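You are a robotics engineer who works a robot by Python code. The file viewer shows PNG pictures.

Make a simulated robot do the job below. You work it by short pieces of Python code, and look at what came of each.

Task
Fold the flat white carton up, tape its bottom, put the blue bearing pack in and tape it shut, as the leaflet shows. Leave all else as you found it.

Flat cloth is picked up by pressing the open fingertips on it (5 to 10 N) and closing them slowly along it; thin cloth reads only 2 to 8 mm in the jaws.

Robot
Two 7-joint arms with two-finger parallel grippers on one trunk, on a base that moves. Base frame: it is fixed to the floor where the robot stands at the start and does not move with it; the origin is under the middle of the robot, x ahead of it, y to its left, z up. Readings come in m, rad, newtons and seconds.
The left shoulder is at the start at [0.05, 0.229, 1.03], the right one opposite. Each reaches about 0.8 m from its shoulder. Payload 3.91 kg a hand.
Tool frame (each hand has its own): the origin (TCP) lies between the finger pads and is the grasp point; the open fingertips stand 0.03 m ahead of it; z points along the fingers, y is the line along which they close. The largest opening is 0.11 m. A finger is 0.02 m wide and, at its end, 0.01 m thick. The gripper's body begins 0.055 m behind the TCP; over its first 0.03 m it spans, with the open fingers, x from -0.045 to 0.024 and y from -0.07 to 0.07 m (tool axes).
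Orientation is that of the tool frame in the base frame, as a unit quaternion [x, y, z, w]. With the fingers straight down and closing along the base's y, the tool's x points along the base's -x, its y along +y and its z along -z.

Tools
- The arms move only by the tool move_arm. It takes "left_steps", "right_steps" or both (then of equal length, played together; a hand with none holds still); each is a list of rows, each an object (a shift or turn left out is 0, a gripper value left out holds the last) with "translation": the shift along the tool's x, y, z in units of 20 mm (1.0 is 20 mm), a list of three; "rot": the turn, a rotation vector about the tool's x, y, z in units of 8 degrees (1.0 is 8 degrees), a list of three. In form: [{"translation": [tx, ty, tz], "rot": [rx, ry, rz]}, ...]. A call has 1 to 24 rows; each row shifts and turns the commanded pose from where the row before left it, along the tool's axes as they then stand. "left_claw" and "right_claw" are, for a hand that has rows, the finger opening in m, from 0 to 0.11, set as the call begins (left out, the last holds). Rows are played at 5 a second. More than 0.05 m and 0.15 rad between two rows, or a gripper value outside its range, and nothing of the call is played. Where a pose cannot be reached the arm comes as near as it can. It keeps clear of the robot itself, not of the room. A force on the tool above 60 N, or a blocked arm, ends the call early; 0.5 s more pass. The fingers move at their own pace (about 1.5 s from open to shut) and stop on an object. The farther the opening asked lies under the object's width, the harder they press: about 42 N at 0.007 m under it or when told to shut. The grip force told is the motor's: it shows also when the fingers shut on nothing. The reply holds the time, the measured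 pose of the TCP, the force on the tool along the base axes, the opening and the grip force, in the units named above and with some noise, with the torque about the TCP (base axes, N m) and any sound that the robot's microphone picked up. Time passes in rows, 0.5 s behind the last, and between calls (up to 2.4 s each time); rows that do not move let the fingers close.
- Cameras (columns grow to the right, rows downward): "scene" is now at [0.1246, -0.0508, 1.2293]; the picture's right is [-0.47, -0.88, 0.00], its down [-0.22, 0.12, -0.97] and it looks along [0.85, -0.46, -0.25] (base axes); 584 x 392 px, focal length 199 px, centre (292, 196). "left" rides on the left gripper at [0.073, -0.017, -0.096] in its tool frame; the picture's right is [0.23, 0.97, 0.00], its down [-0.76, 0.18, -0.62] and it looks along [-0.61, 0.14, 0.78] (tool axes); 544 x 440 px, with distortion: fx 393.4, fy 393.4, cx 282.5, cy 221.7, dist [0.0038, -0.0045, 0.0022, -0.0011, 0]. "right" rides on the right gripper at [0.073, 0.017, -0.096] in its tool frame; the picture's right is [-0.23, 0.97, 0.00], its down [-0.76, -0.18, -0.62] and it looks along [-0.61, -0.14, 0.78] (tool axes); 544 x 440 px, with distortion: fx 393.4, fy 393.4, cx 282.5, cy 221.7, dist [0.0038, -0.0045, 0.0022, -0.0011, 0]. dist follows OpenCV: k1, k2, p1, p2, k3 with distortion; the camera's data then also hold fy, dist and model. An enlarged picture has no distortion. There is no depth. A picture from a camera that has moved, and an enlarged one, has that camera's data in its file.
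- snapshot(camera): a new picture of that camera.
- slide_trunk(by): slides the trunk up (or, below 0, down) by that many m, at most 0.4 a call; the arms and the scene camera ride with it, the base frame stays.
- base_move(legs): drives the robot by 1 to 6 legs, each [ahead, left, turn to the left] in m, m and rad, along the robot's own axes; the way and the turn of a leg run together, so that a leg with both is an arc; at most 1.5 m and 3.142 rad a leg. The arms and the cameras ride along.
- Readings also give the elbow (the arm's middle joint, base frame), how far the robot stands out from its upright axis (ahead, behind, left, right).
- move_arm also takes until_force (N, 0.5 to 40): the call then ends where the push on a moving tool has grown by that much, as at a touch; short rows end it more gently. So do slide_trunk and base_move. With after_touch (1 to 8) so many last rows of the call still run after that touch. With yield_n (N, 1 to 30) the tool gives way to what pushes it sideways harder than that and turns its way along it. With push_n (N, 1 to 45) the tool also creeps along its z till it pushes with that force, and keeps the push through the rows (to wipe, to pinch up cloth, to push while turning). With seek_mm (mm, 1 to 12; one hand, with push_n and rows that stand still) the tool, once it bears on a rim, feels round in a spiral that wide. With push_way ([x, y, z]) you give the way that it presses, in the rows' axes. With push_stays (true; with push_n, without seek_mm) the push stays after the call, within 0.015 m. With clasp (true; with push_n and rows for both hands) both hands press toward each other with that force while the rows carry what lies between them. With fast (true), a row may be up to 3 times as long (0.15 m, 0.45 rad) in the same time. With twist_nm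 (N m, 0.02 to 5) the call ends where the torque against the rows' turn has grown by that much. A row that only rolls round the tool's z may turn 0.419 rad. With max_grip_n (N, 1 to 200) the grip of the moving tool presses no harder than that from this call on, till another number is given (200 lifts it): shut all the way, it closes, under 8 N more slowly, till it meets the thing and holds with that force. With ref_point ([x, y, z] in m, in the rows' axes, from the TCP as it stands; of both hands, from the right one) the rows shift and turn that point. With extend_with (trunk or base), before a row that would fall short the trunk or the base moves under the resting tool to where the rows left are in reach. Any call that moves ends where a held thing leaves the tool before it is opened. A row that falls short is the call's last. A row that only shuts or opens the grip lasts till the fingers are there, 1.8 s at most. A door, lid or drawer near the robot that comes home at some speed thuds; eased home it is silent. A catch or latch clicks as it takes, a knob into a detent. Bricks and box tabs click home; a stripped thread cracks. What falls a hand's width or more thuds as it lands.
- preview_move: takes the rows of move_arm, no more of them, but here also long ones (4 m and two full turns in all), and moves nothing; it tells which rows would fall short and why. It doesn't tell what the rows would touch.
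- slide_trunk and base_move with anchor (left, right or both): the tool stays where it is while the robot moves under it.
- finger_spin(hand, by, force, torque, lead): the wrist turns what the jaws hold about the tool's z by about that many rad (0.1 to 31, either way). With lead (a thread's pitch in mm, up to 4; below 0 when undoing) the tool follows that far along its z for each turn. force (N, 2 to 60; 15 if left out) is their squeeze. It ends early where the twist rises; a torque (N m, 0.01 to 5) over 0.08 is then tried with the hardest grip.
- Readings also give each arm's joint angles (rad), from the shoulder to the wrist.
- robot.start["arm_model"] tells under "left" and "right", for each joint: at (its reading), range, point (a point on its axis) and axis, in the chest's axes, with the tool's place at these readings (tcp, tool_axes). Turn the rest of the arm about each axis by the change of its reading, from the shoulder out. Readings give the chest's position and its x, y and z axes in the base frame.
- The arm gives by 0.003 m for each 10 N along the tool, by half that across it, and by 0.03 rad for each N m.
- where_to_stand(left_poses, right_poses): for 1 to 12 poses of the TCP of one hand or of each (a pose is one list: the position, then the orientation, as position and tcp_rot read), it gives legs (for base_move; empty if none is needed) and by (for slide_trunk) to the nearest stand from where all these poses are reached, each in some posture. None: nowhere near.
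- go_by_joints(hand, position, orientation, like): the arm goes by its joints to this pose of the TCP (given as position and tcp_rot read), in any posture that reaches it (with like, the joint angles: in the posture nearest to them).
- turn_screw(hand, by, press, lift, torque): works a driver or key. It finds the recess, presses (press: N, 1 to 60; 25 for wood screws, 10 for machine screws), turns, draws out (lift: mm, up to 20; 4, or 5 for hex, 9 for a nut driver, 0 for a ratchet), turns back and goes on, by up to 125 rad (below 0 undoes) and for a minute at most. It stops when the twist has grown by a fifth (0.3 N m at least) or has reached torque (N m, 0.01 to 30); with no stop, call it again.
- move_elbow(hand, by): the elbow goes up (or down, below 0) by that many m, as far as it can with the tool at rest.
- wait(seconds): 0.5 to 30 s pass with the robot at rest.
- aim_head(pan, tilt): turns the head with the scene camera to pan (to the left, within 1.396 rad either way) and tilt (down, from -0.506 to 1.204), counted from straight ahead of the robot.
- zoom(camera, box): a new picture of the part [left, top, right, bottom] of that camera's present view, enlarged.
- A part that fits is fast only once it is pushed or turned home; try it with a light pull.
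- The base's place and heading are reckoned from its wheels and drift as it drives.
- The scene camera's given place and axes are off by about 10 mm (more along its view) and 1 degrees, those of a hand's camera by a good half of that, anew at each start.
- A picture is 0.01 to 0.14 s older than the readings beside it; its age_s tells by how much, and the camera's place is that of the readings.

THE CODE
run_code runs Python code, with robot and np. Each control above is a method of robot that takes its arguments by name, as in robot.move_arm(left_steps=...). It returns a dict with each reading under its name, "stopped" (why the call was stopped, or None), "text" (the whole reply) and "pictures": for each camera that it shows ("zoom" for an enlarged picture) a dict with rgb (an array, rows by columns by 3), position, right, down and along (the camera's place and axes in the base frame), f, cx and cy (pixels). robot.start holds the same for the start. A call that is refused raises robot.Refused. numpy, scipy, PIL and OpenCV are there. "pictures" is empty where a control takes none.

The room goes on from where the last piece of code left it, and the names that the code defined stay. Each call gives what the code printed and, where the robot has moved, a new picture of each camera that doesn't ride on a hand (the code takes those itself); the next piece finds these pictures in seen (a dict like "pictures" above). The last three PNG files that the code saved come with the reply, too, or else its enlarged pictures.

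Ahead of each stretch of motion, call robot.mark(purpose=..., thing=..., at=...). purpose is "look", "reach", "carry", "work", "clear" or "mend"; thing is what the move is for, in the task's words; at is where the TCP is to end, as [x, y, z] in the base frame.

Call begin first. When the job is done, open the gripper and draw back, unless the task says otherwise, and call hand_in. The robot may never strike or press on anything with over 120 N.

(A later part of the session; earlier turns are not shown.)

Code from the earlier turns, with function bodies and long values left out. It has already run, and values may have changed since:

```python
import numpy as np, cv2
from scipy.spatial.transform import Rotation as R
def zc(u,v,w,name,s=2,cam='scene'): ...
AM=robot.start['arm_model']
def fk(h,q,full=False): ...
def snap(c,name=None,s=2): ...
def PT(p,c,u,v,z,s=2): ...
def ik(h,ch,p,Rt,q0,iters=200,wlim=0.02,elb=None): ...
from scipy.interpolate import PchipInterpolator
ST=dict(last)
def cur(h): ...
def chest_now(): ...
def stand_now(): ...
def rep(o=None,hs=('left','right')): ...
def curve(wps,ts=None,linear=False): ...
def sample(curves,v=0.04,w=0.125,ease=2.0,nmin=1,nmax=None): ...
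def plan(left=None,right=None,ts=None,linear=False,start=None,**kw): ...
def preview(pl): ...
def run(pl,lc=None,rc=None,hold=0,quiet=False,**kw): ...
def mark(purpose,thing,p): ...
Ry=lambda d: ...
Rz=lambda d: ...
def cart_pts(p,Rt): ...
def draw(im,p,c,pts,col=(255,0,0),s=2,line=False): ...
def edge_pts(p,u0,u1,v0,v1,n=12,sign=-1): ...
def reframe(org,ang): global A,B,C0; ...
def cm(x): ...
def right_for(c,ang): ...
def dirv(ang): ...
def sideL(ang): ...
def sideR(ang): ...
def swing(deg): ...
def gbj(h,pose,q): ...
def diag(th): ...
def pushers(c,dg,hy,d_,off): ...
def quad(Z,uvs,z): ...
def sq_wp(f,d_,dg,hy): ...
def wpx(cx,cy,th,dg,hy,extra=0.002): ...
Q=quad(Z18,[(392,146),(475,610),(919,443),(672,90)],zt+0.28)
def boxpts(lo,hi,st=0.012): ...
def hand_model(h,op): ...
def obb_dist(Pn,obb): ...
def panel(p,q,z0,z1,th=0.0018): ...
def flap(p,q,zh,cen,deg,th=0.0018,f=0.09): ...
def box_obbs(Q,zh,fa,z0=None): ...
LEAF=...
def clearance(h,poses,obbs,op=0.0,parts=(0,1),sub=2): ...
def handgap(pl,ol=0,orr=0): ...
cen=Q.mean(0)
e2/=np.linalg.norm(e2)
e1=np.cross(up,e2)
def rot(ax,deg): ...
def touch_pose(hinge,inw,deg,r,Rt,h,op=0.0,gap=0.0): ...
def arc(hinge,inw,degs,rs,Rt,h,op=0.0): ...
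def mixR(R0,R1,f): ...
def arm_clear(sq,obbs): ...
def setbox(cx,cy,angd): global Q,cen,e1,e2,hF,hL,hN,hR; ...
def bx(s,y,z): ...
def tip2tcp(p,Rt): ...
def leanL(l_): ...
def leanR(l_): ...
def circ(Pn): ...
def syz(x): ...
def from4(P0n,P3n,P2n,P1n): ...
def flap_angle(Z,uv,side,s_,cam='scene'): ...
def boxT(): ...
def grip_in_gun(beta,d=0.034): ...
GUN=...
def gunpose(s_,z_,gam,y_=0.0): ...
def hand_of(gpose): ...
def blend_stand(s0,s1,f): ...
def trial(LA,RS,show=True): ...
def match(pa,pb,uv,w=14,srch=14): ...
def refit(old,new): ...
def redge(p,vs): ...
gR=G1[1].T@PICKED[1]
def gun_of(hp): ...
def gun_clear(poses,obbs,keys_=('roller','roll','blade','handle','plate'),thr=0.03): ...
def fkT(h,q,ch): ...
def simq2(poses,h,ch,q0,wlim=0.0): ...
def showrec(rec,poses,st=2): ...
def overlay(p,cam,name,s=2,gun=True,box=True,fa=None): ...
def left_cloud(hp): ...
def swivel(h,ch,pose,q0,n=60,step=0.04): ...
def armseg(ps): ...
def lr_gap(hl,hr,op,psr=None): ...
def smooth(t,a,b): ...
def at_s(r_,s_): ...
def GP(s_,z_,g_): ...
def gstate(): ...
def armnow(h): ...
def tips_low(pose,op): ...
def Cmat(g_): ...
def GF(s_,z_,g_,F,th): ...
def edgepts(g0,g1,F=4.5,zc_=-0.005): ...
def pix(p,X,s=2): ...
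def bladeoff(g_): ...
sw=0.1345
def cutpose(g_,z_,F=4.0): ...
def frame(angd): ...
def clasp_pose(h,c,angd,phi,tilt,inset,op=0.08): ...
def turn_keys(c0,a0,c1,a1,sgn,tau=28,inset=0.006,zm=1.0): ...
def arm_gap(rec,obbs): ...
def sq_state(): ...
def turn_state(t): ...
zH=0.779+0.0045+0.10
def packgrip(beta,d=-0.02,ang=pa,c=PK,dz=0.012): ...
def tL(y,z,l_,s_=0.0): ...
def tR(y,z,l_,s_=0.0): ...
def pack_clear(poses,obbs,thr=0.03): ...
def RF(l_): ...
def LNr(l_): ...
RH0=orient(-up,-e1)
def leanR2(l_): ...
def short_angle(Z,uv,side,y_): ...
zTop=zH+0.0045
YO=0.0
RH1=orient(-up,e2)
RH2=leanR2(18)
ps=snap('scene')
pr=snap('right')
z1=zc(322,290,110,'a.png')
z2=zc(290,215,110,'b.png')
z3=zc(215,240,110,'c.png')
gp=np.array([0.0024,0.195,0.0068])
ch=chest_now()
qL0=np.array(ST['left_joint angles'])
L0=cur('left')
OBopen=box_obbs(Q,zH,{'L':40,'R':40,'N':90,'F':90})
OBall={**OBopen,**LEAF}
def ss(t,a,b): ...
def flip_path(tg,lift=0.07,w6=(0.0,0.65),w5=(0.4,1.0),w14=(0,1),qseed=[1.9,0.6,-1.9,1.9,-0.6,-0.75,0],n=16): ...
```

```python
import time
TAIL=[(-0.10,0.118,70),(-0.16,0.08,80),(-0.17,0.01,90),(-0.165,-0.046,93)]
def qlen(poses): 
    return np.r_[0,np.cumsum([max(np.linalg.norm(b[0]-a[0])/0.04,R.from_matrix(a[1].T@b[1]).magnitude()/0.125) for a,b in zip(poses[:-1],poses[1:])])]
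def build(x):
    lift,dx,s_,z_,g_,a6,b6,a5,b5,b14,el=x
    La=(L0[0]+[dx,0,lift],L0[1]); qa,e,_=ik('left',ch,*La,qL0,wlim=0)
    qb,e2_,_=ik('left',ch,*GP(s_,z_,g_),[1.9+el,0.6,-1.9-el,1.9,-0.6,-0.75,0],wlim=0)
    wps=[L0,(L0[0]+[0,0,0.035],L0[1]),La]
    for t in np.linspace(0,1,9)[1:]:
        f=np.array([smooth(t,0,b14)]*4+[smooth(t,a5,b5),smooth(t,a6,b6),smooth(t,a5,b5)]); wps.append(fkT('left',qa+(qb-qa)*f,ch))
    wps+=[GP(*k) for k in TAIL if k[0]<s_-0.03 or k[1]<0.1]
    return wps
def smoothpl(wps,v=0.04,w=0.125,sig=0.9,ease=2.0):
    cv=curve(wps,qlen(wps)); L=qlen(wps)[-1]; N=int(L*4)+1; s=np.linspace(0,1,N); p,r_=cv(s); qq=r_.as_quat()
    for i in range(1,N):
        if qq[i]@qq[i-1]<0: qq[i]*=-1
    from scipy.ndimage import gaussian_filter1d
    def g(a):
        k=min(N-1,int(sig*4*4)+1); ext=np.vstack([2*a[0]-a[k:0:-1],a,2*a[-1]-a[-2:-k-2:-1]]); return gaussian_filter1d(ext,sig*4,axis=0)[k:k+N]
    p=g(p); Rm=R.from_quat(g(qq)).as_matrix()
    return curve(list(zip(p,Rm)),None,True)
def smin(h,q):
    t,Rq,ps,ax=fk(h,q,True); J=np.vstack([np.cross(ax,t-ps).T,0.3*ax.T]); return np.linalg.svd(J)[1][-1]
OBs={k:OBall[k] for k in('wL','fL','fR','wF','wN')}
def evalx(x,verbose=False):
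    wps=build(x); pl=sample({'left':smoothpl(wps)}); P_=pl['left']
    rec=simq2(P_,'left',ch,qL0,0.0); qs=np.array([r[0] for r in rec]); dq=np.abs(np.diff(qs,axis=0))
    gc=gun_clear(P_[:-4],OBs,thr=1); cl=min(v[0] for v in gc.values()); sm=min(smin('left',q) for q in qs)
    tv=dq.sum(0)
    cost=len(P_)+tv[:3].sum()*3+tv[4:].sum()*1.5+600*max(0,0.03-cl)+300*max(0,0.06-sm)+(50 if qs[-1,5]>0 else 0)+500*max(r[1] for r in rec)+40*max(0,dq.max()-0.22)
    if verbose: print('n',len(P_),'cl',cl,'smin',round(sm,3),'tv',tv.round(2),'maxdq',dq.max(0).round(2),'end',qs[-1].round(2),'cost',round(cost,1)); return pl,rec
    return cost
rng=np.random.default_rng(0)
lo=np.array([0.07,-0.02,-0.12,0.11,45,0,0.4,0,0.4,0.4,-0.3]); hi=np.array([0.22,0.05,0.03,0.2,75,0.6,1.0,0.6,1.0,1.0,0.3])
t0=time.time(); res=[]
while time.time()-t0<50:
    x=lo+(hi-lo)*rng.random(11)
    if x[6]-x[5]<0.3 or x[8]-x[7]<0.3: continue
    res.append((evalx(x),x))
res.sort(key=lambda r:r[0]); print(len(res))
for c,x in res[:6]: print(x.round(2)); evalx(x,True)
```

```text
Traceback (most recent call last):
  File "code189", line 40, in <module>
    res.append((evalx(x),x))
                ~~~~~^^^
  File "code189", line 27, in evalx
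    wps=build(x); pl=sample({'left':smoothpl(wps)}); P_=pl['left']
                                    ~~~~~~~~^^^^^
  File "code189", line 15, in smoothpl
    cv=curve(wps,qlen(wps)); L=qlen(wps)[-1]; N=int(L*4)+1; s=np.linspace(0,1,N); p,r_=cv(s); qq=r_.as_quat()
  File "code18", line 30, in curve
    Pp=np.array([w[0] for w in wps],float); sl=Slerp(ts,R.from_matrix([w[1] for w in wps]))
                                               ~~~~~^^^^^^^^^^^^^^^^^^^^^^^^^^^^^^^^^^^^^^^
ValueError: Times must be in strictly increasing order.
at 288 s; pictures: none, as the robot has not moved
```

```python
def dedup(wps):
    L=qlen(wps); return [w for i,w in enumerate(wps) if i==0 or L[i]-L[i-1]>1e-3]
_sm=smoothpl
def smoothpl(wps,**kw): return _sm(dedup(wps),**kw)
t0=time.time(); res=[]
while time.time()-t0<45:
    x=lo+(hi-lo)*rng.random(11)
    if x[6]-x[5]<0.3 or x[8]-x[7]<0.3: continue
    res.append((evalx(x),x))
res.sort(key=lambda r:r[0]); print(len(res))
for c,x in res[:6]: print(x.round(2)); evalx(x,True)
```

```text
242
[ 0.21  0.   -0.01  0.14 68.04  0.01  0.48  0.16  0.92  0.59 -0.01]
n 35 cl 0.018 smin 0.029 tv [1.63 0.77 1.81 1.38 2.28 3.1  2.07] maxdq [0.23 0.16 0.4  0.14 0.33 0.37 0.17] end [ 1.46  0.35 -2.06  2.3  -1.13 -1.15 -0.83] cost 82.7
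[ 0.12 -0.02 -0.07  0.16 61.23  0.02  0.42  0.26  0.93  0.44  0.2 ]
n 36 cl 0.018 smin 0.027 tv [1.4  0.99 1.76 1.33 2.35 2.89 2.53] maxdq [0.31 0.15 0.37 0.1  0.29 0.38 0.21] end [ 1.54  0.31 -2.13  2.3  -1.11 -1.23 -0.79] cost 83.6
[ 0.07  0.   -0.04  0.18 73.67  0.03  0.51  0.36  0.71  0.68  0.22]
n 32 cl 0.01 smin 0.031 tv [1.26 0.78 1.76 1.32 2.2  2.7  2.35] maxdq [0.37 0.16 0.48 0.1  0.42 0.47 0.28] end [ 1.54  0.31 -2.13  2.3  -1.11 -1.23 -0.79] cost 85.6
[ 0.15  0.03 -0.06  0.18 60.48  0.24  0.6   0.4   0.95  0.98 -0.12]
n 36 cl 0.017 smin 0.015 tv [1.39 0.72 1.77 1.33 2.43 3.03 1.95] maxdq [0.24 0.13 0.37 0.11 0.38 0.37 0.19] end [ 1.49  0.34 -2.08  2.3  -1.12 -1.17 -0.82] cost 86.5
[ 0.19  0.02 -0.09  0.14 62.23  0.09  0.41  0.26  0.86  0.77 -0.11]
n 36 cl 0.017 smin 0.023 tv [1.64 1.09 2.17 1.36 2.53 3.08 2.56] maxdq [0.23 0.21 0.34 0.16 0.32 0.38 0.32] end [ 1.34  0.41 -1.95  2.3  -1.15 -1.03 -0.89] cost 88.4
[ 0.2   0.03 -0.08  0.15 73.07  0.26  0.57  0.48  0.98  0.75  0.07]
n 40 cl 0.02 smin 0.039 tv [1.95 0.97 2.   1.4  2.55 3.2  2.27] maxdq [0.37 0.23 0.45 0.11 0.22 0.45 0.18] end [ 1.44  0.37 -2.04  2.3  -1.13 -1.12 -0.84] cost 88.5
at 288 s; pictures: none, as the robot has not moved
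```

```python
OBs={k:OBall[k] for k in('wL','fL','fR','wF')}
def evalx(x,verbose=False):
    wps=build(x); pl=sample({'left':smoothpl(wps)}); P_=pl['left']
    rec=simq2(P_,'left',ch,qL0,0.0); qs=np.array([r[0] for r in rec]); dq=np.abs(np.diff(qs,axis=0))
    gc=gun_clear(P_[:-7],OBs,thr=1); cl=min(v[0] for v in gc.values()); sms=np.array([smin('left',q) for q in qs]); sm=sms.min()
    tv=dq.sum(0)
    cost=len(P_)+tv[:3].sum()*4+tv[4:].sum()*1.5+800*max(0,0.035-cl)+400*max(0,0.05-sm)+(50 if qs[-1,5]>0 else 0)+500*max(r[1] for r in rec)+40*max(0,dq.max()-0.22)
    if verbose: print('n',len(P_),'cl',cl,'smin',round(sm,3),'tv',tv.round(2),'maxdq',dq.max(0).round(2),'end',qs[-1].round(2),'cost',round(cost,1)); return pl,rec,sms
    return cost
pop=[(evalx(x),x) for c,x in res[:8]]
t0=time.time()
while time.time()-t0<80:
    pop.sort(key=lambda r:r[0]); pop=pop[:8]
    x=np.clip(pop[int(rng.integers(0,5))][1]+(hi-lo)*rng.normal(0,0.12,11)*(rng.random(11)<0.5),lo,hi+[0.05,0,0,0.03,0,0,0,0.1,0,0,0.2])
    if x[6]-x[5]<0.25 or x[8]-x[7]<0.25: continue
    pop.append((evalx(x),x))
pop.sort(key=lambda r:r[0])
for c,x in pop[:3]: print(x.round(2)); evalx(x,True)
pl,rec,sms=evalx(pop[0][1],True); showrec(rec,pl['left']); print(sms.round(3)); print(gun_clear(pl['left'][3:],OBall,thr=0.045))
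```

```text
[ 0.18 -0.01  0.03  0.14 59.78  0.02  0.49  0.27  0.76  0.84 -0.1 ]
n 34 cl 0.036 smin 0.018 tv [1.31 0.68 1.66 1.33 2.25 3.04 2.02] maxdq [0.14 0.08 0.29 0.13 0.28 0.25 0.24] end [ 1.52  0.32 -2.11  2.3  -1.11 -1.21 -0.8 ] cost 75.3
[ 0.18 -0.    0.03  0.14 59.78  0.02  0.49  0.27  0.76  0.84 -0.1 ]
n 34 cl 0.034 smin 0.018 tv [1.31 0.67 1.65 1.33 2.25 3.05 2.02] maxdq [0.14 0.08 0.28 0.13 0.29 0.25 0.24] end [ 1.52  0.32 -2.11  2.3  -1.11 -1.21 -0.8 ] cost 75.9
[ 0.18 -0.   -0.01  0.15 69.51  0.07  0.4   0.2   0.71  0.77 -0.16]
n 34 cl 0.043 smin 0.019 tv [1.33 0.71 1.79 1.33 2.25 2.96 1.98] maxdq [0.17 0.11 0.31 0.13 0.28 0.3  0.25] end [ 1.44  0.36 -2.04  2.3  -1.13 -1.13 -0.84] cost 76.1
n 34 cl 0.036 smin 0.018 tv [1.31 0.68 1.66 1.33 2.25 3.04 2.02] maxdq [0.14 0.08 0.29 0.13 0.28 0.25 0.24] end [ 1.52  0.32 -2.11  2.3  -1.11 -1.21 -0.8 ] cost 75.3
   [ 1.25  0.63 -1.36  1.16 -2.2   1.28  1.14] 0.0 elb [-0.12  0.17  1.02] tcp [0.09 0.46 0.82] roller [0.09 0.26 0.81]
   [ 1.31  0.65 -1.34  1.21 -2.17  1.36  1.12] 0.0 elb [-0.13  0.18  1.04] tcp [0.09 0.46 0.86] roller [0.08 0.26 0.85]
   [ 1.44  0.67 -1.3   1.24 -2.11  1.5   1.08] 0.0 elb [-0.13  0.18  1.07] tcp [0.08 0.46 0.94] roller [0.08 0.26 0.93]
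   [ 1.53  0.68 -1.25  1.26 -2.08  1.52  1.02] 0.0 elb [-0.13  0.18  1.09] tcp [0.09 0.46 1.01] roller [0.08 0.27 0.99]
   [ 1.51  0.66 -1.21  1.29 -2.12  1.32  1.  ] 0.0 elb [-0.13  0.18  1.09] tcp [0.14 0.48 1.03] roller [0.11 0.29 0.97]
   [ 1.47  0.64 -1.16  1.33 -2.15  1.11  0.98] 0.0 elb [-0.12  0.18  1.08] tcp [0.19 0.48 1.05] roller [0.14 0.31 0.96]
   [ 1.44  0.63 -1.12  1.36 -2.16  0.9   0.94] 0.0 elb [-0.12  0.18  1.07] tcp [0.23 0.47 1.08] roller [0.18 0.32 0.97]
   [ 1.4   0.61 -1.06  1.37 -2.12  0.69  0.87] 0.0 elb [-0.11  0.19  1.06] tcp [0.26 0.46 1.11] roller [0.22 0.33 0.97]
   [ 1.37  0.59 -1.02  1.41 -2.02  0.49  0.77] 0.0 elb [-0.11  0.18  1.05] tcp [0.29 0.43 1.15] roller [0.26 0.32 0.99]
   [ 1.34  0.59 -0.99  1.45 -1.83  0.29  0.59] 0.0 elb [-0.11  0.18  1.05] tcp [0.31 0.4  1.19] roller [0.29 0.31 1.01]
   [ 1.28  0.55 -0.91  1.5  -1.47  0.13  0.23] 0.0 elb [-0.1   0.18  1.03] tcp [0.31 0.37 1.23] roller [0.32 0.29 1.05]
   [ 1.54  0.66 -1.41  1.7  -1.02 -0.26  0.12] 0.0 elb [-0.13  0.18  1.09] tcp [0.33 0.3  1.21] roller [0.35 0.21 1.04]
   [ 1.69  0.68 -1.62  1.95 -0.77 -0.48 -0.11] 0.0 elb [-0.13  0.18  1.13] tcp [0.34 0.23 1.19] roller [0.35 0.14 1.02]
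   [ 1.78  0.65 -1.72  2.17 -0.64 -0.72 -0.33] 0.0 elb [-0.12  0.18  1.15] tcp [0.34 0.15 1.19] roller [0.35 0.08 1.01]
   [ 1.79  0.54 -1.79  2.34 -0.63 -0.95 -0.54] 0.0 elb [-0.09  0.19  1.15] tcp [0.34 0.07 1.17] roller [0.35 0.03 0.98]
   [ 1.68  0.4  -1.93  2.39 -0.83 -1.14 -0.74] 0.0 elb [-0.05  0.19  1.12] tcp [0.34 0.01 1.11] roller [0.35 0.01 0.92]
   [ 1.54  0.33 -2.09  2.31 -1.08 -1.2  -0.8 ] 0.0 elb [-0.03  0.19  1.08] tcp [ 0.34 -0.    1.05] roller [0.35 0.01 0.85]
   [ 1.52  0.32 -2.11  2.3  -1.11 -1.21 -0.8 ] 0.0 elb [-0.02  0.19  1.07] tcp [ 0.34 -0.    1.04] roller [0.35 0.01 0.84]
[0.104 0.105 0.108 0.111 0.112 0.111 0.113 0.114 0.113 0.111 0.108 0.102 0.095 0.085 0.075 0.065 0.055 0.044 0.032 0.02  0.018 0.02  0.041 0.055 0.068 0.08
 0.09  0.097 0.101 0.104 0.106 0.109 0.113 0.114]
{('roller', 'fL'): (0.019, 25), ('roller', 'wN'): (0.021, 30), ('roller', 'fN'): (0.026, 28), ('roller', 'fR'): (0.019, 25), ('roll', 'fL'): (0.033, 30), ('roll', 'fR'): (0.033, 30), ('plate', 'fL'): (0.044, 14), ('plate', 'wN'): (0.021, 30), ('plate', 'fN'): (0.025, 29), ('plate', 'fR'): (0.022, 26)}
at 288 s; pictures: none, as the robot has not moved
```

```python
TAIL=[(-0.11,0.125,70),(-0.165,0.088,80),(-0.175,0.015,90),(-0.165,-0.046,93)]
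def build(x):
    lift,dx,s_,z_,g_,q5c,fc,el,d1,d2,d4,q7c=x
    La=(L0[0]+[dx,0,lift],L0[1]); qa,e,_=ik('left',ch,*La,qL0,wlim=0)
    qb,e2_,_=ik('left',ch,*GP(s_,z_,g_),[1.9+el,0.6,-1.9-el,1.9,-0.6,-0.75,0],wlim=0)
    qc=qa+(qb-qa)*fc; qc[0]+=d1; qc[1]+=d2; qc[3]+=d4; qc[4]=q5c; qc[5]=0; qc[6]=q7c-q5c
    f=PchipInterpolator([0,0.6,1],np.array([qa,qc,qb]))
    wps=[L0,(L0[0]+[0,0,0.035],L0[1]),La]+[fkT('left',f(t),ch) for t in np.linspace(0,1,9)[1:]]
    wps+=[GP(*k) for k in TAIL if k[0]<s_-0.03 or k[1]<0.1]
    return wps
def evalx(x,verbose=False):
    wps=build(x); pl=sample({'left':smoothpl(wps)}); P_=pl['left']
    rec=simq2(P_,'left',ch,qL0,0.0); qs=np.array([r[0] for r in rec]); dq=np.abs(np.diff(qs,axis=0))
    gc=gun_clear(P_[:-9],OBs,thr=1); cl=min(v[0] for v in gc.values()); sms=np.array([smin('left',q) for q in qs]); sm=sms.min()
    tv=dq.sum(0)
    cost=len(P_)+tv[:3].sum()*3+tv[4:].sum()*1.0+800*max(0,0.035-cl)+1200*max(0,0.045-sm)+(50 if qs[-1,5]>0 else 0)+500*max(r[1] for r in rec)+40*max(0,dq.max()-0.25)
    if verbose: print('n',len(P_),'cl',cl,'smin',round(sm,3),'tv',tv.round(2),'maxdq',dq.max(0).round(2),'end',qs[-1].round(2),'cost',round(cost,1)); return pl,rec,sms
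    return cost
lo=np.array([0.06,-0.02,-0.12,0.11,40,-2.6,0.1,-0.4,-0.3,-0.3,-0.3,-1.4]); hi=np.array([0.24,0.05,0.08,0.22,75,-0.2,0.9,0.3,0.4,0.3,0.3,-0.4])
best={}
for nm,(a_,b_) in{'A':(-2.6,-1.9),'B':(-1.2,-0.2)}.items():
    lo[5],hi[5]=a_,b_; t0=time.time(); pop=[]
    while time.time()-t0<15:
        x=lo+(hi-lo)*rng.random(12); pop.append((evalx(x),x))
    while time.time()-t0<55:
        pop.sort(key=lambda r:r[0]); pop=pop[:6]
        x=np.clip(pop[int(rng.integers(0,3))][1]+(hi-lo)*rng.normal(0,0.15,12)*(rng.random(12)<0.4),lo,hi); pop.append((evalx(x),x))
    pop.sort(key=lambda r:r[0]); best[nm]=pop[0][1]; print(nm,pop[0][1].round(2))
    pl,rec,sms=evalx(pop[0][1],True); showrec(rec,pl['left']); print(sms.round(3)); print(gun_clear(pl['left'][3:],OBall,thr=0.04))
```

```text
A [ 0.14  0.   -0.07  0.15 61.25 -2.27  0.68 -0.08  0.19  0.06 -0.25 -0.84]
n 34 cl 0.092 smin 0.031 tv [1.31 0.7  1.73 1.37 2.52 3.02 2.09] maxdq [0.24 0.08 0.41 0.13 0.35 0.39 0.22] end [ 1.64  0.24 -2.22  2.3  -1.07 -1.34 -0.73] cost 76.3
   [ 1.25  0.63 -1.36  1.16 -2.2   1.28  1.14] 0.0 elb [-0.12  0.17  1.02] tcp [0.09 0.46 0.82] roller [0.09 0.26 0.81]
   [ 1.31  0.65 -1.34  1.2  -2.17  1.36  1.12] 0.0 elb [-0.13  0.18  1.04] tcp [0.09 0.46 0.86] roller [0.09 0.26 0.85]
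   [ 1.43  0.67 -1.3   1.25 -2.13  1.48  1.09] 0.0 elb [-0.13  0.18  1.07] tcp [0.09 0.46 0.93] roller [0.09 0.26 0.93]
   [ 1.5   0.69 -1.25  1.27 -2.17  1.41  1.12] 0.0 elb [-0.13  0.18  1.09] tcp [0.1  0.48 1.  ] roller [0.1  0.29 0.96]
   [ 1.53  0.67 -1.2   1.26 -2.26  1.24  1.17] 0.0 elb [-0.13  0.18  1.1 ] tcp [0.12 0.51 1.06] roller [0.13 0.33 0.98]
   [ 1.56  0.67 -1.15  1.3  -2.32  1.09  1.21] 0.0 elb [-0.13  0.18  1.1 ] tcp [0.15 0.51 1.12] roller [0.16 0.35 1.01]
   [ 1.58  0.65 -1.1   1.31 -2.35  0.91  1.19] 0.0 elb [-0.12  0.18  1.11] tcp [0.18 0.51 1.19] roller [0.18 0.37 1.05]
   [ 1.6   0.64 -1.05  1.35 -2.32  0.75  1.13] 0.0 elb [-0.12  0.18  1.11] tcp [0.21 0.48 1.24] roller [0.21 0.36 1.09]
   [ 1.6   0.64 -1.03  1.41 -2.22  0.58  1.02] 0.0 elb [-0.12  0.18  1.12] tcp [0.24 0.44 1.28] roller [0.23 0.35 1.11]
   [ 1.6   0.65 -1.05  1.49 -2.01  0.42  0.83] 0.0 elb [-0.12  0.18  1.12] tcp [0.27 0.39 1.3 ] roller [0.26 0.32 1.12]
   [ 1.58  0.66 -1.09  1.58 -1.59  0.27  0.46] 0.0 elb [-0.13  0.18  1.11] tcp [0.3  0.32 1.3 ] roller [0.28 0.27 1.11]
   [ 1.44  0.61 -0.98  1.73 -1.37  0.21  0.23] 0.0 elb [-0.11  0.19  1.07] tcp [0.32 0.25 1.28] roller [0.31 0.2  1.09]
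   [ 1.85  0.69 -1.68  1.98 -0.79 -0.48  0.03] 0.0 elb [-0.14  0.17  1.17] tcp [0.34 0.2  1.24] roller [0.34 0.12 1.06]
   [ 1.93  0.61 -1.83  2.2  -0.6  -0.81 -0.25] 0.0 elb [-0.12  0.17  1.19] tcp [0.34 0.13 1.2 ] roller [0.35 0.07 1.01]
   [ 1.92  0.48 -1.89  2.36 -0.62 -1.05 -0.47] 0.0 elb [-0.08  0.18  1.19] tcp [0.34 0.06 1.17] roller [0.35 0.02 0.98]
   [ 1.81  0.33 -2.03  2.4  -0.8  -1.25 -0.67] 0.0 elb [-0.03  0.18  1.16] tcp [0.34 0.01 1.11] roller [ 0.35 -0.    0.92]
   [ 1.67  0.25 -2.19  2.32 -1.04 -1.33 -0.73] 0.0 elb [-0.    0.19  1.12] tcp [ 0.34 -0.    1.05] roller [0.35 0.01 0.85]
   [ 1.64  0.24 -2.22  2.3  -1.07 -1.34 -0.73] 0.0 elb [0.   0.19 1.11] tcp [ 0.34 -0.    1.04] roller [0.35 0.01 0.84]
[0.104 0.105 0.108 0.111 0.112 0.114 0.114 0.112 0.112 0.111 0.109 0.105 0.099 0.091 0.084 0.076 0.068 0.058 0.048 0.037 0.031 0.034 0.031 0.032 0.068 0.088
 0.097 0.103 0.106 0.108 0.111 0.116 0.122 0.124]
{('roller', 'fL'): (0.027, 25), ('roller', 'wN'): (0.021, 30), ('roller', 'fN'): (0.029, 28), ('roller', 'fR'): (0.027, 25), ('roll', 'fL'): (0.033, 30), ('roll', 'fR'): (0.033, 30), ('plate', 'wN'): (0.021, 30), ('plate', 'fN'): (0.025, 30), ('plate', 'fR'): (0.03, 25)}
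B [ 0.06  0.02 -0.08  0.16 75.   -1.11  0.62  0.3   0.1   0.09 -0.07 -0.4 ]
n 28 cl 0.043 smin 0.062 tv [1.31 0.85 0.89 1.35 1.44 1.63 1.48] maxdq [0.17 0.12 0.07 0.12 0.24 0.17 0.25] end [ 0.2   0.26 -0.95  2.3  -2.85  0.16  0.21] cost 91.9
   [ 1.25  0.63 -1.36  1.16 -2.2   1.28  1.14] 0.0 elb [-0.12  0.17  1.02] tcp [0.09 0.46 0.82] roller [0.09 0.26 0.81]
   [ 1.31  0.63 -1.34  1.2  -2.18  1.35  1.13] 0.0 elb [-0.12  0.18  1.03] tcp [0.1  0.46 0.85] roller [0.09 0.26 0.85]
   [ 1.37  0.62 -1.26  1.25 -2.11  1.31  1.09] 0.0 elb [-0.12  0.18  1.05] tcp [0.14 0.45 0.92] roller [0.12 0.26 0.9 ]
   [ 1.38  0.61 -1.18  1.3  -2.03  1.19  1.03] 0.0 elb [-0.11  0.18  1.06] tcp [0.19 0.45 0.96] roller [0.15 0.26 0.93]
   [ 1.38  0.6  -1.09  1.36 -1.95  1.08  0.98] 0.0 elb [-0.11  0.18  1.06] tcp [0.24 0.43 1.02] roller [0.18 0.25 0.96]
   [ 1.38  0.58 -1.01  1.44 -1.88  0.97  0.93] 0.0 elb [-0.11  0.19  1.06] tcp [0.28 0.4  1.08] roller [0.21 0.23 1.  ]
   [ 1.37  0.56 -0.93  1.52 -1.82  0.85  0.89] 0.0 elb [-0.1   0.19  1.06] tcp [0.31 0.36 1.13] roller [0.24 0.21 1.03]
   [ 1.34  0.53 -0.87  1.63 -1.81  0.71  0.88] 0.0 elb [-0.09  0.19  1.05] tcp [0.33 0.31 1.19] roller [0.27 0.18 1.06]
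   [ 1.29  0.5  -0.82  1.78 -1.96  0.55  0.97] 0.0 elb [-0.08  0.18  1.04] tcp [0.34 0.25 1.23] roller [0.3  0.14 1.08]
   [ 1.16  0.41 -0.75  1.97 -2.39  0.5   1.14] 0.0 elb [-0.06  0.17  1.  ] tcp [0.34 0.19 1.25] roller [0.33 0.11 1.07]
   [ 0.91  0.3  -0.73  2.2  -2.8   0.59  1.16] 0.0 elb [-0.04  0.14  0.93] tcp [0.34 0.13 1.21] roller [0.35 0.07 1.02]
   [ 0.58  0.08 -0.72  2.36 -2.85  0.67  0.74] 0.0 elb [0.   0.06 0.85] tcp [0.34 0.06 1.17] roller [0.35 0.02 0.98]
   [ 0.3   0.07 -0.84  2.4  -2.85  0.51  0.35] 0.0 elb [-0.03 -0.02  0.81] tcp [0.34 0.01 1.12] roller [ 0.35 -0.    0.92]
   [ 0.21  0.24 -0.94  2.32 -2.85  0.2   0.22] 0.0 elb [-0.08 -0.03  0.8 ] tcp [ 0.34 -0.    1.05] roller [0.35 0.01 0.85]
   [ 0.2   0.26 -0.95  2.3  -2.85  0.16  0.21] 0.0 elb [-0.09 -0.03  0.8 ] tcp [ 0.34 -0.    1.04] roller [0.35 0.01 0.84]
[0.104 0.105 0.107 0.109 0.11  0.109 0.108 0.107 0.105 0.102 0.099 0.095 0.09  0.084 0.077 0.068 0.062 0.063 0.077 0.094 0.106 0.108 0.106 0.104 0.105 0.108
 0.111 0.112]
{('roller', 'fL'): (0.025, 19), ('roller', 'wN'): (0.021, 24), ('roller', 'fN'): (0.029, 22), ('roller', 'fR'): (0.025, 19), ('roll', 'fL'): (0.033, 24), ('roll', 'fR'): (0.033, 24), ('plate', 'wN'): (0.021, 24), ('plate', 'fN'): (0.025, 24), ('plate', 'fR'): (0.028, 19)}
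at 288 s; pictures: none, as the robot has not moved
```

```python
def build(x):
    lift,dx,s_,z_,g_,a6,b6,a5,b5,b14,el,d1=x
    La=(L0[0]+[dx,0,lift],L0[1]); qa,e,_=ik('left',ch,*La,qL0,wlim=0)
    qb,e2_,_=ik('left',ch,*GP(s_,z_,g_),[1.9+el,0.6,-1.9-el,1.9,-0.6,-0.75,0],wlim=0)
    wps=[L0,(L0[0]+[0,0,0.035],L0[1]),La]
    for t in np.linspace(0,1,13)[1:]:
        f=np.array([smooth(t,0,b14)]*4+[smooth(t,a5,b5),smooth(t,a6,b6),smooth(t,a5,b5)]); q=qa+(qb-qa)*f; q[0]+=d1*np.sin(np.pi*t); wps.append(fkT('left',q,ch))
    wps+=[GP(*k) for k in TAIL if k[0]<s_-0.03 or k[1]<0.1]
    return wps
def evalx(x,verbose=False):
    wps=build(x); pl=sample({'left':smoothpl(wps,sig=0.7)}); P_=pl['left']
    rec=simq2(P_,'left',ch,qL0,0.0); qs=np.array([r[0] for r in rec]); dq=np.abs(np.diff(qs,axis=0))
    gc=gun_clear(P_[:-9],OBs,thr=1); cl=min(v[0] for v in gc.values()); sms=np.array([smin('left',q) for q in qs]); sm=sms.min()
    tv=dq.sum(0); i=int(np.argmax(qs[:,5]<0)); q5c=qs[i-1,4]+(qs[i,4]-qs[i-1,4])*qs[i-1,5]/(qs[i-1,5]-qs[i,5]+1e-9)
    cost=len(P_)+tv[:3].sum()*3+tv[4:].sum()*1.0+800*max(0,0.035-cl)+1200*max(0,0.04-sm)+(80 if qs[-1,5]>-0.5 else 0)+500*max(r[1] for r in rec)+40*max(0,dq.max()-0.3)+40*max(0,0.45-abs(q5c+1.57))
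    if verbose: print('n',len(P_),'cl',cl,'smin',round(sm,3),'q5c',round(q5c,2),'tv',tv.round(2),'maxdq',dq.max(0).round(2),'end',qs[-1].round(2),'cost',round(cost,1)); return pl,rec,sms
    return cost
lo=np.array([0.06,-0.02,-0.12,0.11,45,0,0.3,0.2,0.6,0.3,-0.3,-0.1]); hi=np.array([0.24,0.05,0.04,0.2,78,0.3,0.8,0.7,1.0,1.0,0.4,0.3])
t0=time.time(); pop=[]
while time.time()-t0<25:
    x=lo+(hi-lo)*rng.random(12)
    if x[6]-x[5]>0.25 and x[8]-x[7]>0.25: pop.append((evalx(x),x))
while time.time()-t0<105:
    pop.sort(key=lambda r:r[0]); pop=pop[:6]
    x=np.clip(pop[int(rng.integers(0,3))][1]+(hi-lo)*rng.normal(0,0.15,12)*(rng.random(12)<0.4),lo,hi)
    if x[6]-x[5]>0.25 and x[8]-x[7]>0.25: pop.append((evalx(x),x))
pop.sort(key=lambda r:r[0]); xb=pop[0][1]; print(xb.round(2))
pl,rec,sms=evalx(xb,True); showrec(rec,pl['left']); print(sms.round(3)); print(gun_clear(pl['left'][3:],OBall,thr=0.04))
```

```text
[ 0.06  0.   -0.09  0.13 70.67  0.    0.76  0.56  0.94  1.    0.4   0.19]
n 37 cl 0.041 smin 0.04 q5c -1.12 tv [1.44 0.99 1.95 1.35 2.54 2.6  2.45] maxdq [0.21 0.15 0.29 0.09 0.21 0.3  0.22] end [ 1.32  0.41 -1.94  2.3  -1.16 -1.01 -0.9 ] cost 58.0
   [ 1.25  0.63 -1.36  1.16 -2.2   1.28  1.14] 0.0 elb [-0.12  0.17  1.02] tcp [0.09 0.46 0.82] roller [0.09 0.26 0.81]
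   [ 1.31  0.65 -1.34  1.21 -2.18  1.35  1.12] 0.0 elb [-0.13  0.18  1.04] tcp [0.09 0.46 0.86] roller [0.09 0.26 0.85]
   [ 1.37  0.66 -1.3   1.29 -2.19  1.29  1.09] 0.0 elb [-0.13  0.18  1.05] tcp [0.13 0.47 0.92] roller [0.1  0.28 0.89]
   [ 1.4   0.62 -1.26  1.32 -2.24  1.14  1.06] 0.0 elb [-0.12  0.18  1.06] tcp [0.18 0.47 0.97] roller [0.14 0.29 0.9 ]
   [ 1.43  0.6  -1.22  1.37 -2.26  1.    1.02] 0.0 elb [-0.11  0.19  1.07] tcp [0.23 0.46 1.02] roller [0.17 0.31 0.93]
   [ 1.45  0.58 -1.18  1.43 -2.25  0.86  0.95] 0.0 elb [-0.1   0.19  1.07] tcp [0.27 0.44 1.08] roller [0.2  0.31 0.95]
   [ 1.46  0.56 -1.14  1.49 -2.21  0.72  0.86] 0.0 elb [-0.1   0.19  1.08] tcp [0.31 0.4  1.13] roller [0.23 0.31 0.98]
   [ 1.48  0.55 -1.12  1.55 -2.11  0.58  0.73] 0.0 elb [-0.09  0.19  1.08] tcp [0.34 0.36 1.17] roller [0.27 0.29 1.  ]
   [ 1.5   0.54 -1.13  1.61 -1.91  0.43  0.53] 0.0 elb [-0.09  0.19  1.09] tcp [0.36 0.3  1.21] roller [0.29 0.27 1.03]
   [ 1.5   0.53 -1.11  1.68 -1.53  0.34  0.14] 0.0 elb [-0.09  0.19  1.09] tcp [0.37 0.23 1.23] roller [0.32 0.23 1.04]
   [ 1.36  0.46 -0.94  1.76 -1.23  0.4  -0.22] 0.0 elb [-0.07  0.19  1.05] tcp [0.37 0.17 1.24] roller [0.33 0.18 1.05]
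   [ 1.22  0.36 -0.78  1.84 -1.1   0.4  -0.38] 0.0 elb [-0.04  0.18  1.01] tcp [0.36 0.12 1.27] roller [0.35 0.13 1.07]
   [ 1.1   0.29 -0.69  1.92 -1.07  0.26 -0.42] 0.0 elb [-0.03  0.17  0.98] tcp [0.33 0.11 1.3 ] roller [0.37 0.09 1.11]
   [ 1.37  0.54 -1.12  2.01 -1.01 -0.29 -0.25] 0.0 elb [-0.09  0.19  1.05] tcp [0.34 0.13 1.28] roller [0.38 0.09 1.09]
   [ 1.56  0.63 -1.41  2.1  -0.64 -0.56 -0.48] 0.0 elb [-0.12  0.19  1.1 ] tcp [0.34 0.15 1.23] roller [0.36 0.1  1.04]
   [ 1.6   0.6  -1.56  2.29 -0.55 -0.77 -0.68] 0.0 elb [-0.11  0.19  1.11] tcp [0.34 0.09 1.18] roller [0.35 0.05 0.99]
   [ 1.56  0.47 -1.67  2.4  -0.65 -0.98 -0.87] 0.0 elb [-0.07  0.19  1.09] tcp [0.34 0.02 1.15] roller [0.35 0.   0.96]
   [ 1.4   0.41 -1.86  2.36 -0.99 -1.02 -0.94] 0.0 elb [-0.05  0.19  1.04] tcp [ 0.34 -0.    1.08] roller [0.35 0.   0.88]
   [ 1.32  0.41 -1.94  2.3  -1.16 -1.01 -0.9 ] 0.0 elb [-0.05  0.18  1.02] tcp [ 0.34 -0.    1.04] roller [0.35 0.01 0.84]
   [ 1.32  0.41 -1.94  2.3  -1.16 -1.01 -0.9 ] 0.0 elb [-0.05  0.18  1.02] tcp [ 0.34 -0.    1.04] roller [0.35 0.01 0.84]
[0.104 0.105 0.109 0.112 0.113 0.112 0.111 0.109 0.105 0.1   0.094 0.088 0.081 0.074 0.066 0.057 0.049 0.041 0.04  0.048 0.059 0.066 0.069 0.068 0.06  0.04
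 0.049 0.067 0.08  0.089 0.095 0.099 0.099 0.099 0.098 0.099 0.1  ]
{('roller', 'fL'): (0.025, 28), ('roller', 'wN'): (0.021, 33), ('roller', 'fN'): (0.029, 31), ('roller', 'fR'): (0.025, 28), ('roll', 'fL'): (0.033, 33), ('roll', 'fR'): (0.033, 33), ('plate', 'wN'): (0.021, 33), ('plate', 'fN'): (0.025, 33), ('plate', 'fR'): (0.028, 28)}
at 288 s; pictures: none, as the robot has not moved
```

```python
from scipy.optimize import least_squares
from scipy.interpolate import CubicSpline
def jac(h,q):
    t,Rq,ps,ax=fk(h,q,True); return np.vstack([np.cross(ax,t-ps).T,0.3*ax.T]),t,Rq
La=(L0[0]+[0,0,0.07],L0[1]); qa,_,_=ik('left',ch,*La,qL0,wlim=0)
TG=GP(-0.11,0.125,70); qb,_,_=ik('left',ch,*TG,[1.9,0.6,-1.9,1.9,-0.6,-0.75,0],wlim=0)
NK=6; NS=20; tk=np.linspace(0,1,NK+1); tsamp=np.linspace(0,1,NS+1)
GS=np.vstack([GUN['roller'][::7],GUN['roll'][::7],GUN['blade'],GUN['plate'][::4]])
def traj(x): return CubicSpline(tk,np.vstack([qa,x.reshape(NK,7)]),bc_type='natural')(tsamp)
def resid(x,wn=14,smt=0.046):
    qs=traj(x); out=[]; prev=None
    for i,q in enumerate(qs):
        J,t,Rq=jac('left',q); U,S,Vt=np.linalg.svd(J); n=Vt[-1]; P_=(ch[0]+ch[1]@t,ch[1]@Rq)
        g,Rg=gun_of(P_); Pn=g+GS@Rg.T; d=min(obb_dist(Pn,OBs[k]).min() for k in('fL','wL','fR'))
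        out+=[150*max(0,smt-S[-1]),60*max(0,0.045-d),60*max(0,0.84-Pn[:,2].min())]
        if prev is not None:
            if n@prev[1]<0: n=-n
            dq=q-prev[0]; nm=(n+prev[1]); nm/=np.linalg.norm(nm)
            out+=list(dq*[1.6,1.6,1.6,1.2,0.8,0.8,0.8])+list((P_[0]-prev[2][0])/0.04*0.15)+list(R.from_matrix(prev[2][1].T@P_[1]).as_rotvec()/0.125*0.25)+[wn*abs(nm@dq)]
        prev=(q,n,P_)
    out+=list((P_[0]-TG[0])*100)+list(R.from_matrix(P_[1].T@TG[1]).as_rotvec()*30)+[10*max(0,q[5]+0.6)]
    return np.array(out)
sols={}
for nm,(w6,w5) in {'A':((0,0.6),(0.55,1)),'B':((0.3,1),(0,0.5))}.items():
    x0=np.array([qa+(qb-qa)*np.array([t]*4+[smooth(t,*w5),smooth(t,*w6),smooth(t,*w5)]) for t in tk[1:]]).ravel()
    t0=time.time(); s_=least_squares(resid,x0,max_nfev=45); qs=traj(s_.x); sols[nm]=qs; print(nm,'cost',round(s_.cost,2),'t',round(time.time()-t0))
    PP=[fkT('left',q,ch) for q in qs]; print(' len',qlen(PP)[-1].round(1))
    for q,p_ in list(zip(qs,PP))[::2]: print('  ',q.round(2),round(smin('left',q),3),p_[0].round(2),gun_of(p_)[0].round(2))
```

```text
A cost 2.05 t 20
 len 25.3
   [ 1.36  0.66 -1.33  1.22 -2.15  1.42  1.11] 0.11 [0.09 0.46 0.89] [0.09 0.26 0.88]
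   [ 1.4   0.71 -1.29  1.48 -2.34  1.2   1.15] 0.123 [0.16 0.46 0.98] [0.12 0.28 0.9 ]
   [ 1.39  0.72 -1.27  1.58 -2.43  0.8   1.02] 0.094 [0.23 0.44 1.04] [0.15 0.32 0.9 ]
   [ 1.38  0.7  -1.32  1.51 -2.4   0.26  0.78] 0.051 [0.29 0.42 1.08] [0.2  0.38 0.9 ]
   [ 1.59  0.68 -1.53  1.51 -2.3  -0.03  0.77] 0.046 [0.32 0.37 1.13] [0.25 0.38 0.95]
   [ 1.84  0.72 -1.75  1.61 -2.2  -0.15  0.98] 0.047 [0.32 0.33 1.18] [0.26 0.32 0.99]
   [ 1.83  0.85 -1.76  1.72 -2.12 -0.37  1.1 ] 0.059 [0.28 0.3  1.2 ] [0.25 0.26 1.01]
   [ 1.66  0.92 -1.62  1.83 -1.93 -0.48  0.95] 0.062 [0.25 0.27 1.2 ] [0.26 0.22 1.01]
   [ 1.53  0.85 -1.5   1.94 -1.55 -0.42  0.51] 0.047 [0.28 0.24 1.19] [0.3  0.18 1.01]
   [ 1.6   0.74 -1.54  2.07 -1.07 -0.5   0.04] 0.059 [0.32 0.17 1.2 ] [0.34 0.11 1.02]
   [ 1.81  0.63 -1.71  2.22 -0.57 -0.76 -0.38] 0.095 [0.34 0.13 1.2 ] [0.35 0.06 1.01]
B cost 1.37 t 18
 len 21.9
   [ 1.36  0.66 -1.33  1.22 -2.15  1.42  1.11] 0.11 [0.09 0.46 0.89] [0.09 0.26 0.88]
   [ 1.31  0.91 -1.25  1.41 -2.05  1.17  0.87] 0.113 [0.04 0.46 0.91] [-0.    0.28  0.88]
   [ 1.24  1.14 -1.16  1.54 -1.78  0.95  0.56] 0.099 [0.   0.45 0.94] [-0.07  0.27  0.89]
   [ 1.14  1.29 -1.05  1.59 -1.33  0.8   0.19] 0.089 [-0.01  0.42  0.98] [-0.09  0.27  0.9 ]
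   [ 1.04  1.3  -0.94  1.61 -0.97  0.69 -0.09] 0.084 [0.02 0.4  1.02] [-0.05  0.27  0.9 ]
   [ 0.99  1.17 -0.86  1.65 -0.81  0.55 -0.2 ] 0.078 [0.09 0.39 1.05] [0.04 0.26 0.92]
   [ 1.01  1.   -0.87  1.76 -0.82  0.29 -0.15] 0.06 [0.18 0.36 1.1 ] [0.16 0.24 0.95]
   [ 1.13  0.87 -0.99  1.86 -0.85  0.02 -0.09] 0.046 [0.25 0.31 1.15] [0.25 0.2  0.99]
   [ 1.31  0.8  -1.2   1.94 -0.8  -0.19 -0.15] 0.05 [0.29 0.26 1.18] [0.3  0.16 1.01]
   [ 1.48  0.73 -1.38  2.06 -0.67 -0.43 -0.32] 0.069 [0.32 0.2  1.2 ] [0.33 0.12 1.02]
   [ 1.64  0.63 -1.54  2.22 -0.49 -0.69 -0.56] 0.093 [0.34 0.13 1.2 ] [0.35 0.06 1.01]
at 288 s; pictures: none, as the robot has not moved
```

```python
print('shelf foot',PT(ps,'scene',155,670,0.0).round(2))
def simw(poses,h,ch,q0,wts=np.ones(7),drift=0.0,lam=1e-4,sub=2):
    q=np.array(q0,float); rg=np.array(AM[h]['range']); out=[q.copy()]; Wi=np.diag(1/np.array(wts,float)); errs=[]
    for (p0,R0),(p1,R1) in zip(poses[:-1],poses[1:]):
        for k in range(1,sub+1):
            p=p0+(p1-p0)*k/sub; Rt=mixR(R0,R1,k/sub); pt=ch[1].T@(p-ch[0]); Rg=ch[1].T@Rt
            for it in range(6):
                J,t,Rq=jac(h,q); e=np.r_[pt-t,0.3*R.from_matrix(Rg@Rq.T).as_rotvec()]
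                Ji=Wi@J.T@np.linalg.inv(J@Wi@J.T+lam*np.eye(6)); dq=Ji@e
                if it==0 and drift:
                    n=np.linalg.svd(J)[2][-1]; dq+=n*n[2]*drift/sub
                q=np.clip(q+dq,rg[:,0]+.01,rg[:,1]-.01)
        out.append(q.copy()); errs.append(np.linalg.norm(e))
    return np.array(out),max(errs)
PLS={}
for nm,qs in sols.items():
    wps=[L0,(L0[0]+[0,0,0.035],L0[1])]+[fkT('left',q,ch) for q in qs]+[GP(*k) for k in TAIL[1:]]
    pl=sample({'left':smoothpl(wps,sig=0.6)}); PLS[nm]=pl; P_=pl['left']; print(nm,len(P_))
    for wts,dr in[(np.ones(7),0),([2,2,2,2,1,1,1],0),([1,1,1,1,2,2,2],0),([4,4,4,4,1,1,1],0),(np.ones(7),0.04),(np.ones(7),-0.04),(np.ones(7),0.1),(np.ones(7),-0.1)]:
        qq,e=simw(P_,'left',ch,qL0,wts,dr); print('   ',wts if dr==0 else dr,'end',qq[-1].round(2),'maxdq',np.abs(np.diff(qq,axis=0)).max().round(2),'err',round(e,4))
    rec=simq2(P_,'left',ch,qL0,0.004); print('   wlim',rec[-1][0].round(2),'elbow a min',min(r[2][3][0] for r in rec).round(2))
    print('  ',gun_clear(P_[3:],OBall,thr=0.035),clearance('left',P_[3:],OBall,0.022),{k:v for k,v in arm_gap(rec,OBall).items() if v<0.06})
    preview(pl)
```

```text
shelf foot [-0.72  0.73  0.  ]
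A 35
    [1. 1. 1. 1. 1. 1. 1.] end [ 1.49  0.34 -2.08  2.3  -1.12 -1.17 -0.82] maxdq 0.35 err 0.0
    [2, 2, 2, 2, 1, 1, 1] end [ 1.49  0.34 -2.09  2.3  -1.12 -1.18 -0.81] maxdq 0.33 err 0.0
    [1, 1, 1, 1, 2, 2, 2] end [ 1.53  0.32 -2.12  2.3  -1.11 -1.22 -0.8 ] maxdq 0.54 err 0.0
    [4, 4, 4, 4, 1, 1, 1] end [ 1.5   0.34 -2.09  2.3  -1.12 -1.18 -0.81] maxdq 0.34 err 0.0
    0.04 end [ 1.18  0.45 -1.81  2.3  -1.17 -0.89 -0.97] maxdq 0.47 err 0.0004
    -0.04 end [ 0.2   0.26 -0.95  2.3  -2.85  0.16  0.21] maxdq 0.34 err 0.0082
    0.1 end [ 0.16  0.23 -0.91  2.3  -2.59  0.18 -0.08] maxdq 0.31 err 0.0
    -0.1 end [ 0.2   0.26 -0.95  2.3  -2.85  0.16  0.21] maxdq 0.25 err 0.0135
   wlim [ 1.34  0.41 -1.95  2.3  -1.15 -1.03 -0.89] elbow a min -0.19
   {('roller', 'fL'): (0.029, 26), ('roller', 'wN'): (0.021, 31), ('roller', 'fN'): (0.029, 29), ('roller', 'fR'): (0.029, 26), ('roll', 'fL'): (0.033, 12), ('roll', 'fR'): (0.033, 31), ('plate', 'wN'): (0.021, 31), ('plate', 'fN'): (0.025, 31), ('plate', 'fR'): (0.031, 26)} {'fL': (0.014, 31.0)} {}
preview: every row is in reach
B 33
    [1. 1. 1. 1. 1. 1. 1.] end [ 1.4   0.38 -2.01  2.3  -1.14 -1.09 -0.86] maxdq 0.18 err 0.0
    [2, 2, 2, 2, 1, 1, 1] end [ 1.15  0.46 -1.79  2.3  -1.18 -0.86 -0.98] maxdq 0.19 err 0.0
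    [1, 1, 1, 1, 2, 2, 2] end [ 1.67  0.22 -2.24  2.3  -1.06 -1.36 -0.71] maxdq 0.36 err 0.0
    [4, 4, 4, 4, 1, 1, 1] end [ 0.96  0.48 -1.62  2.3  -1.18 -0.7  -1.07] maxdq 0.22 err 0.0
    0.04 end [ 0.2   0.26 -0.95  2.3  -2.85  0.16  0.21] maxdq 0.39 err 0.0083
    -0.04 end [ 1.27  0.43 -1.9   2.3  -1.16 -0.97 -0.92] maxdq 0.19 err 0.0
    0.1 end [ 0.16  0.24 -0.92  2.3  -2.62  0.18 -0.05] maxdq 0.18 err 0.0
    -0.1 end [ 0.96  0.48 -1.62  2.3  -1.18 -0.7  -1.07] maxdq 0.22 err 0.0
   wlim [ 1.22  0.44 -1.85  2.3  -1.17 -0.92 -0.95] elbow a min -0.3
   {('roller', 'fL'): (0.03, 24), ('roller', 'wN'): (0.021, 29), ('roller', 'fN'): (0.029, 27), ('roller', 'fR'): (0.03, 24), ('roll', 'fL'): (0.033, 29), ('roll', 'fR'): (0.033, 29), ('plate', 'wN'): (0.021, 29), ('plate', 'fN'): (0.025, 29), ('plate', 'fR'): (0.032, 29)} {'fL': (0.014, 29.0)} {}
preview: every row is in reach
at 288 s; pictures: scene
```

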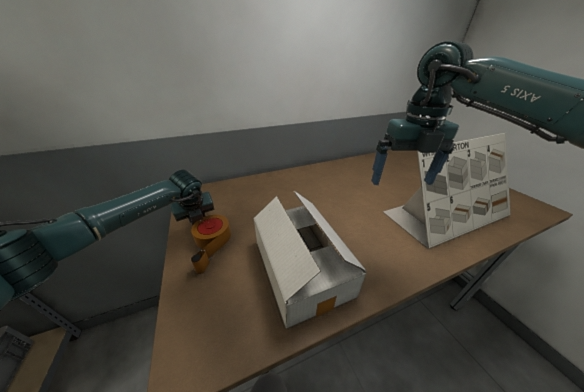

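```python
qs=sols['B']; wps=[L0,(L0[0]+[0,0,0.035],L0[1])]+[fkT('left',q,ch) for q in qs[:-1]]+[GP(-0.11,0.125,70)]
pl=sample({'left':smoothpl(wps,sig=0.6)},v=0.045,w=0.135,ease=1.6); print(len(pl['left'])-1)
print(max(R.from_matrix(a[1].T@b[1]).magnitude() for a,b in zip(pl['left'][:-1],pl['left'][1:])))
mark('carry','tape gun',pl['left'][-1][0])
o=run(pl); gstate()
```

```text
23
0.13181142963829484
t 293.4 stopped: None
left [0.339  0.1293 1.1969] z [0.906 0.2   0.372] y [-0.008 -0.873  0.489] F [ 0.3  0.1 -4.1] M [ 0.23  0.02 -0.01] open 0.0218 42.1
   q [1.651, 0.637, -1.55, 2.215, -0.506, -0.691, -0.545] elbow [-0.117  0.186  1.116]
   | left joints allow a turn about the tool's z of: [3.491, -4.887]
   | stops so far: 2, the hardest at 66 N
   left off target [-1.   1.  -0.2] mm [ 0.  -0.1 -0.3] deg
roller s,y,z [-0.109  -0.001   0.1248] gam 70.0 F s,y,z [0.1 0.3 0.1] open 0.0218 | right [-0.0416  0.2171  0.1761] [ 0.5  0.6 -0.5]
at 293 s; pictures: scene
```

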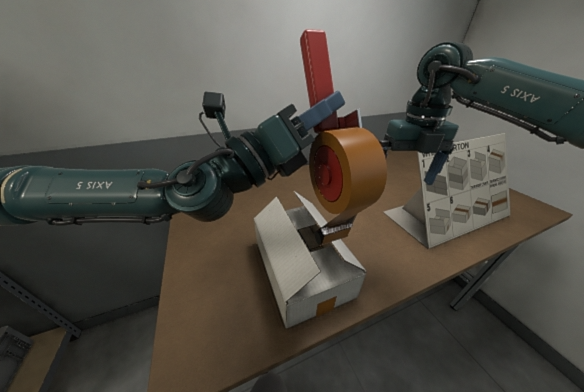

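```python
z1=zc(335,200,170,'a.png'); overlay(z1,'scene','a.png',box=False)
z2=zc(333,225,80,'b.png')
pl_=snap('left','c.png')
```

```text
at 293 s; pictures: a.png, b.png, c.png
```

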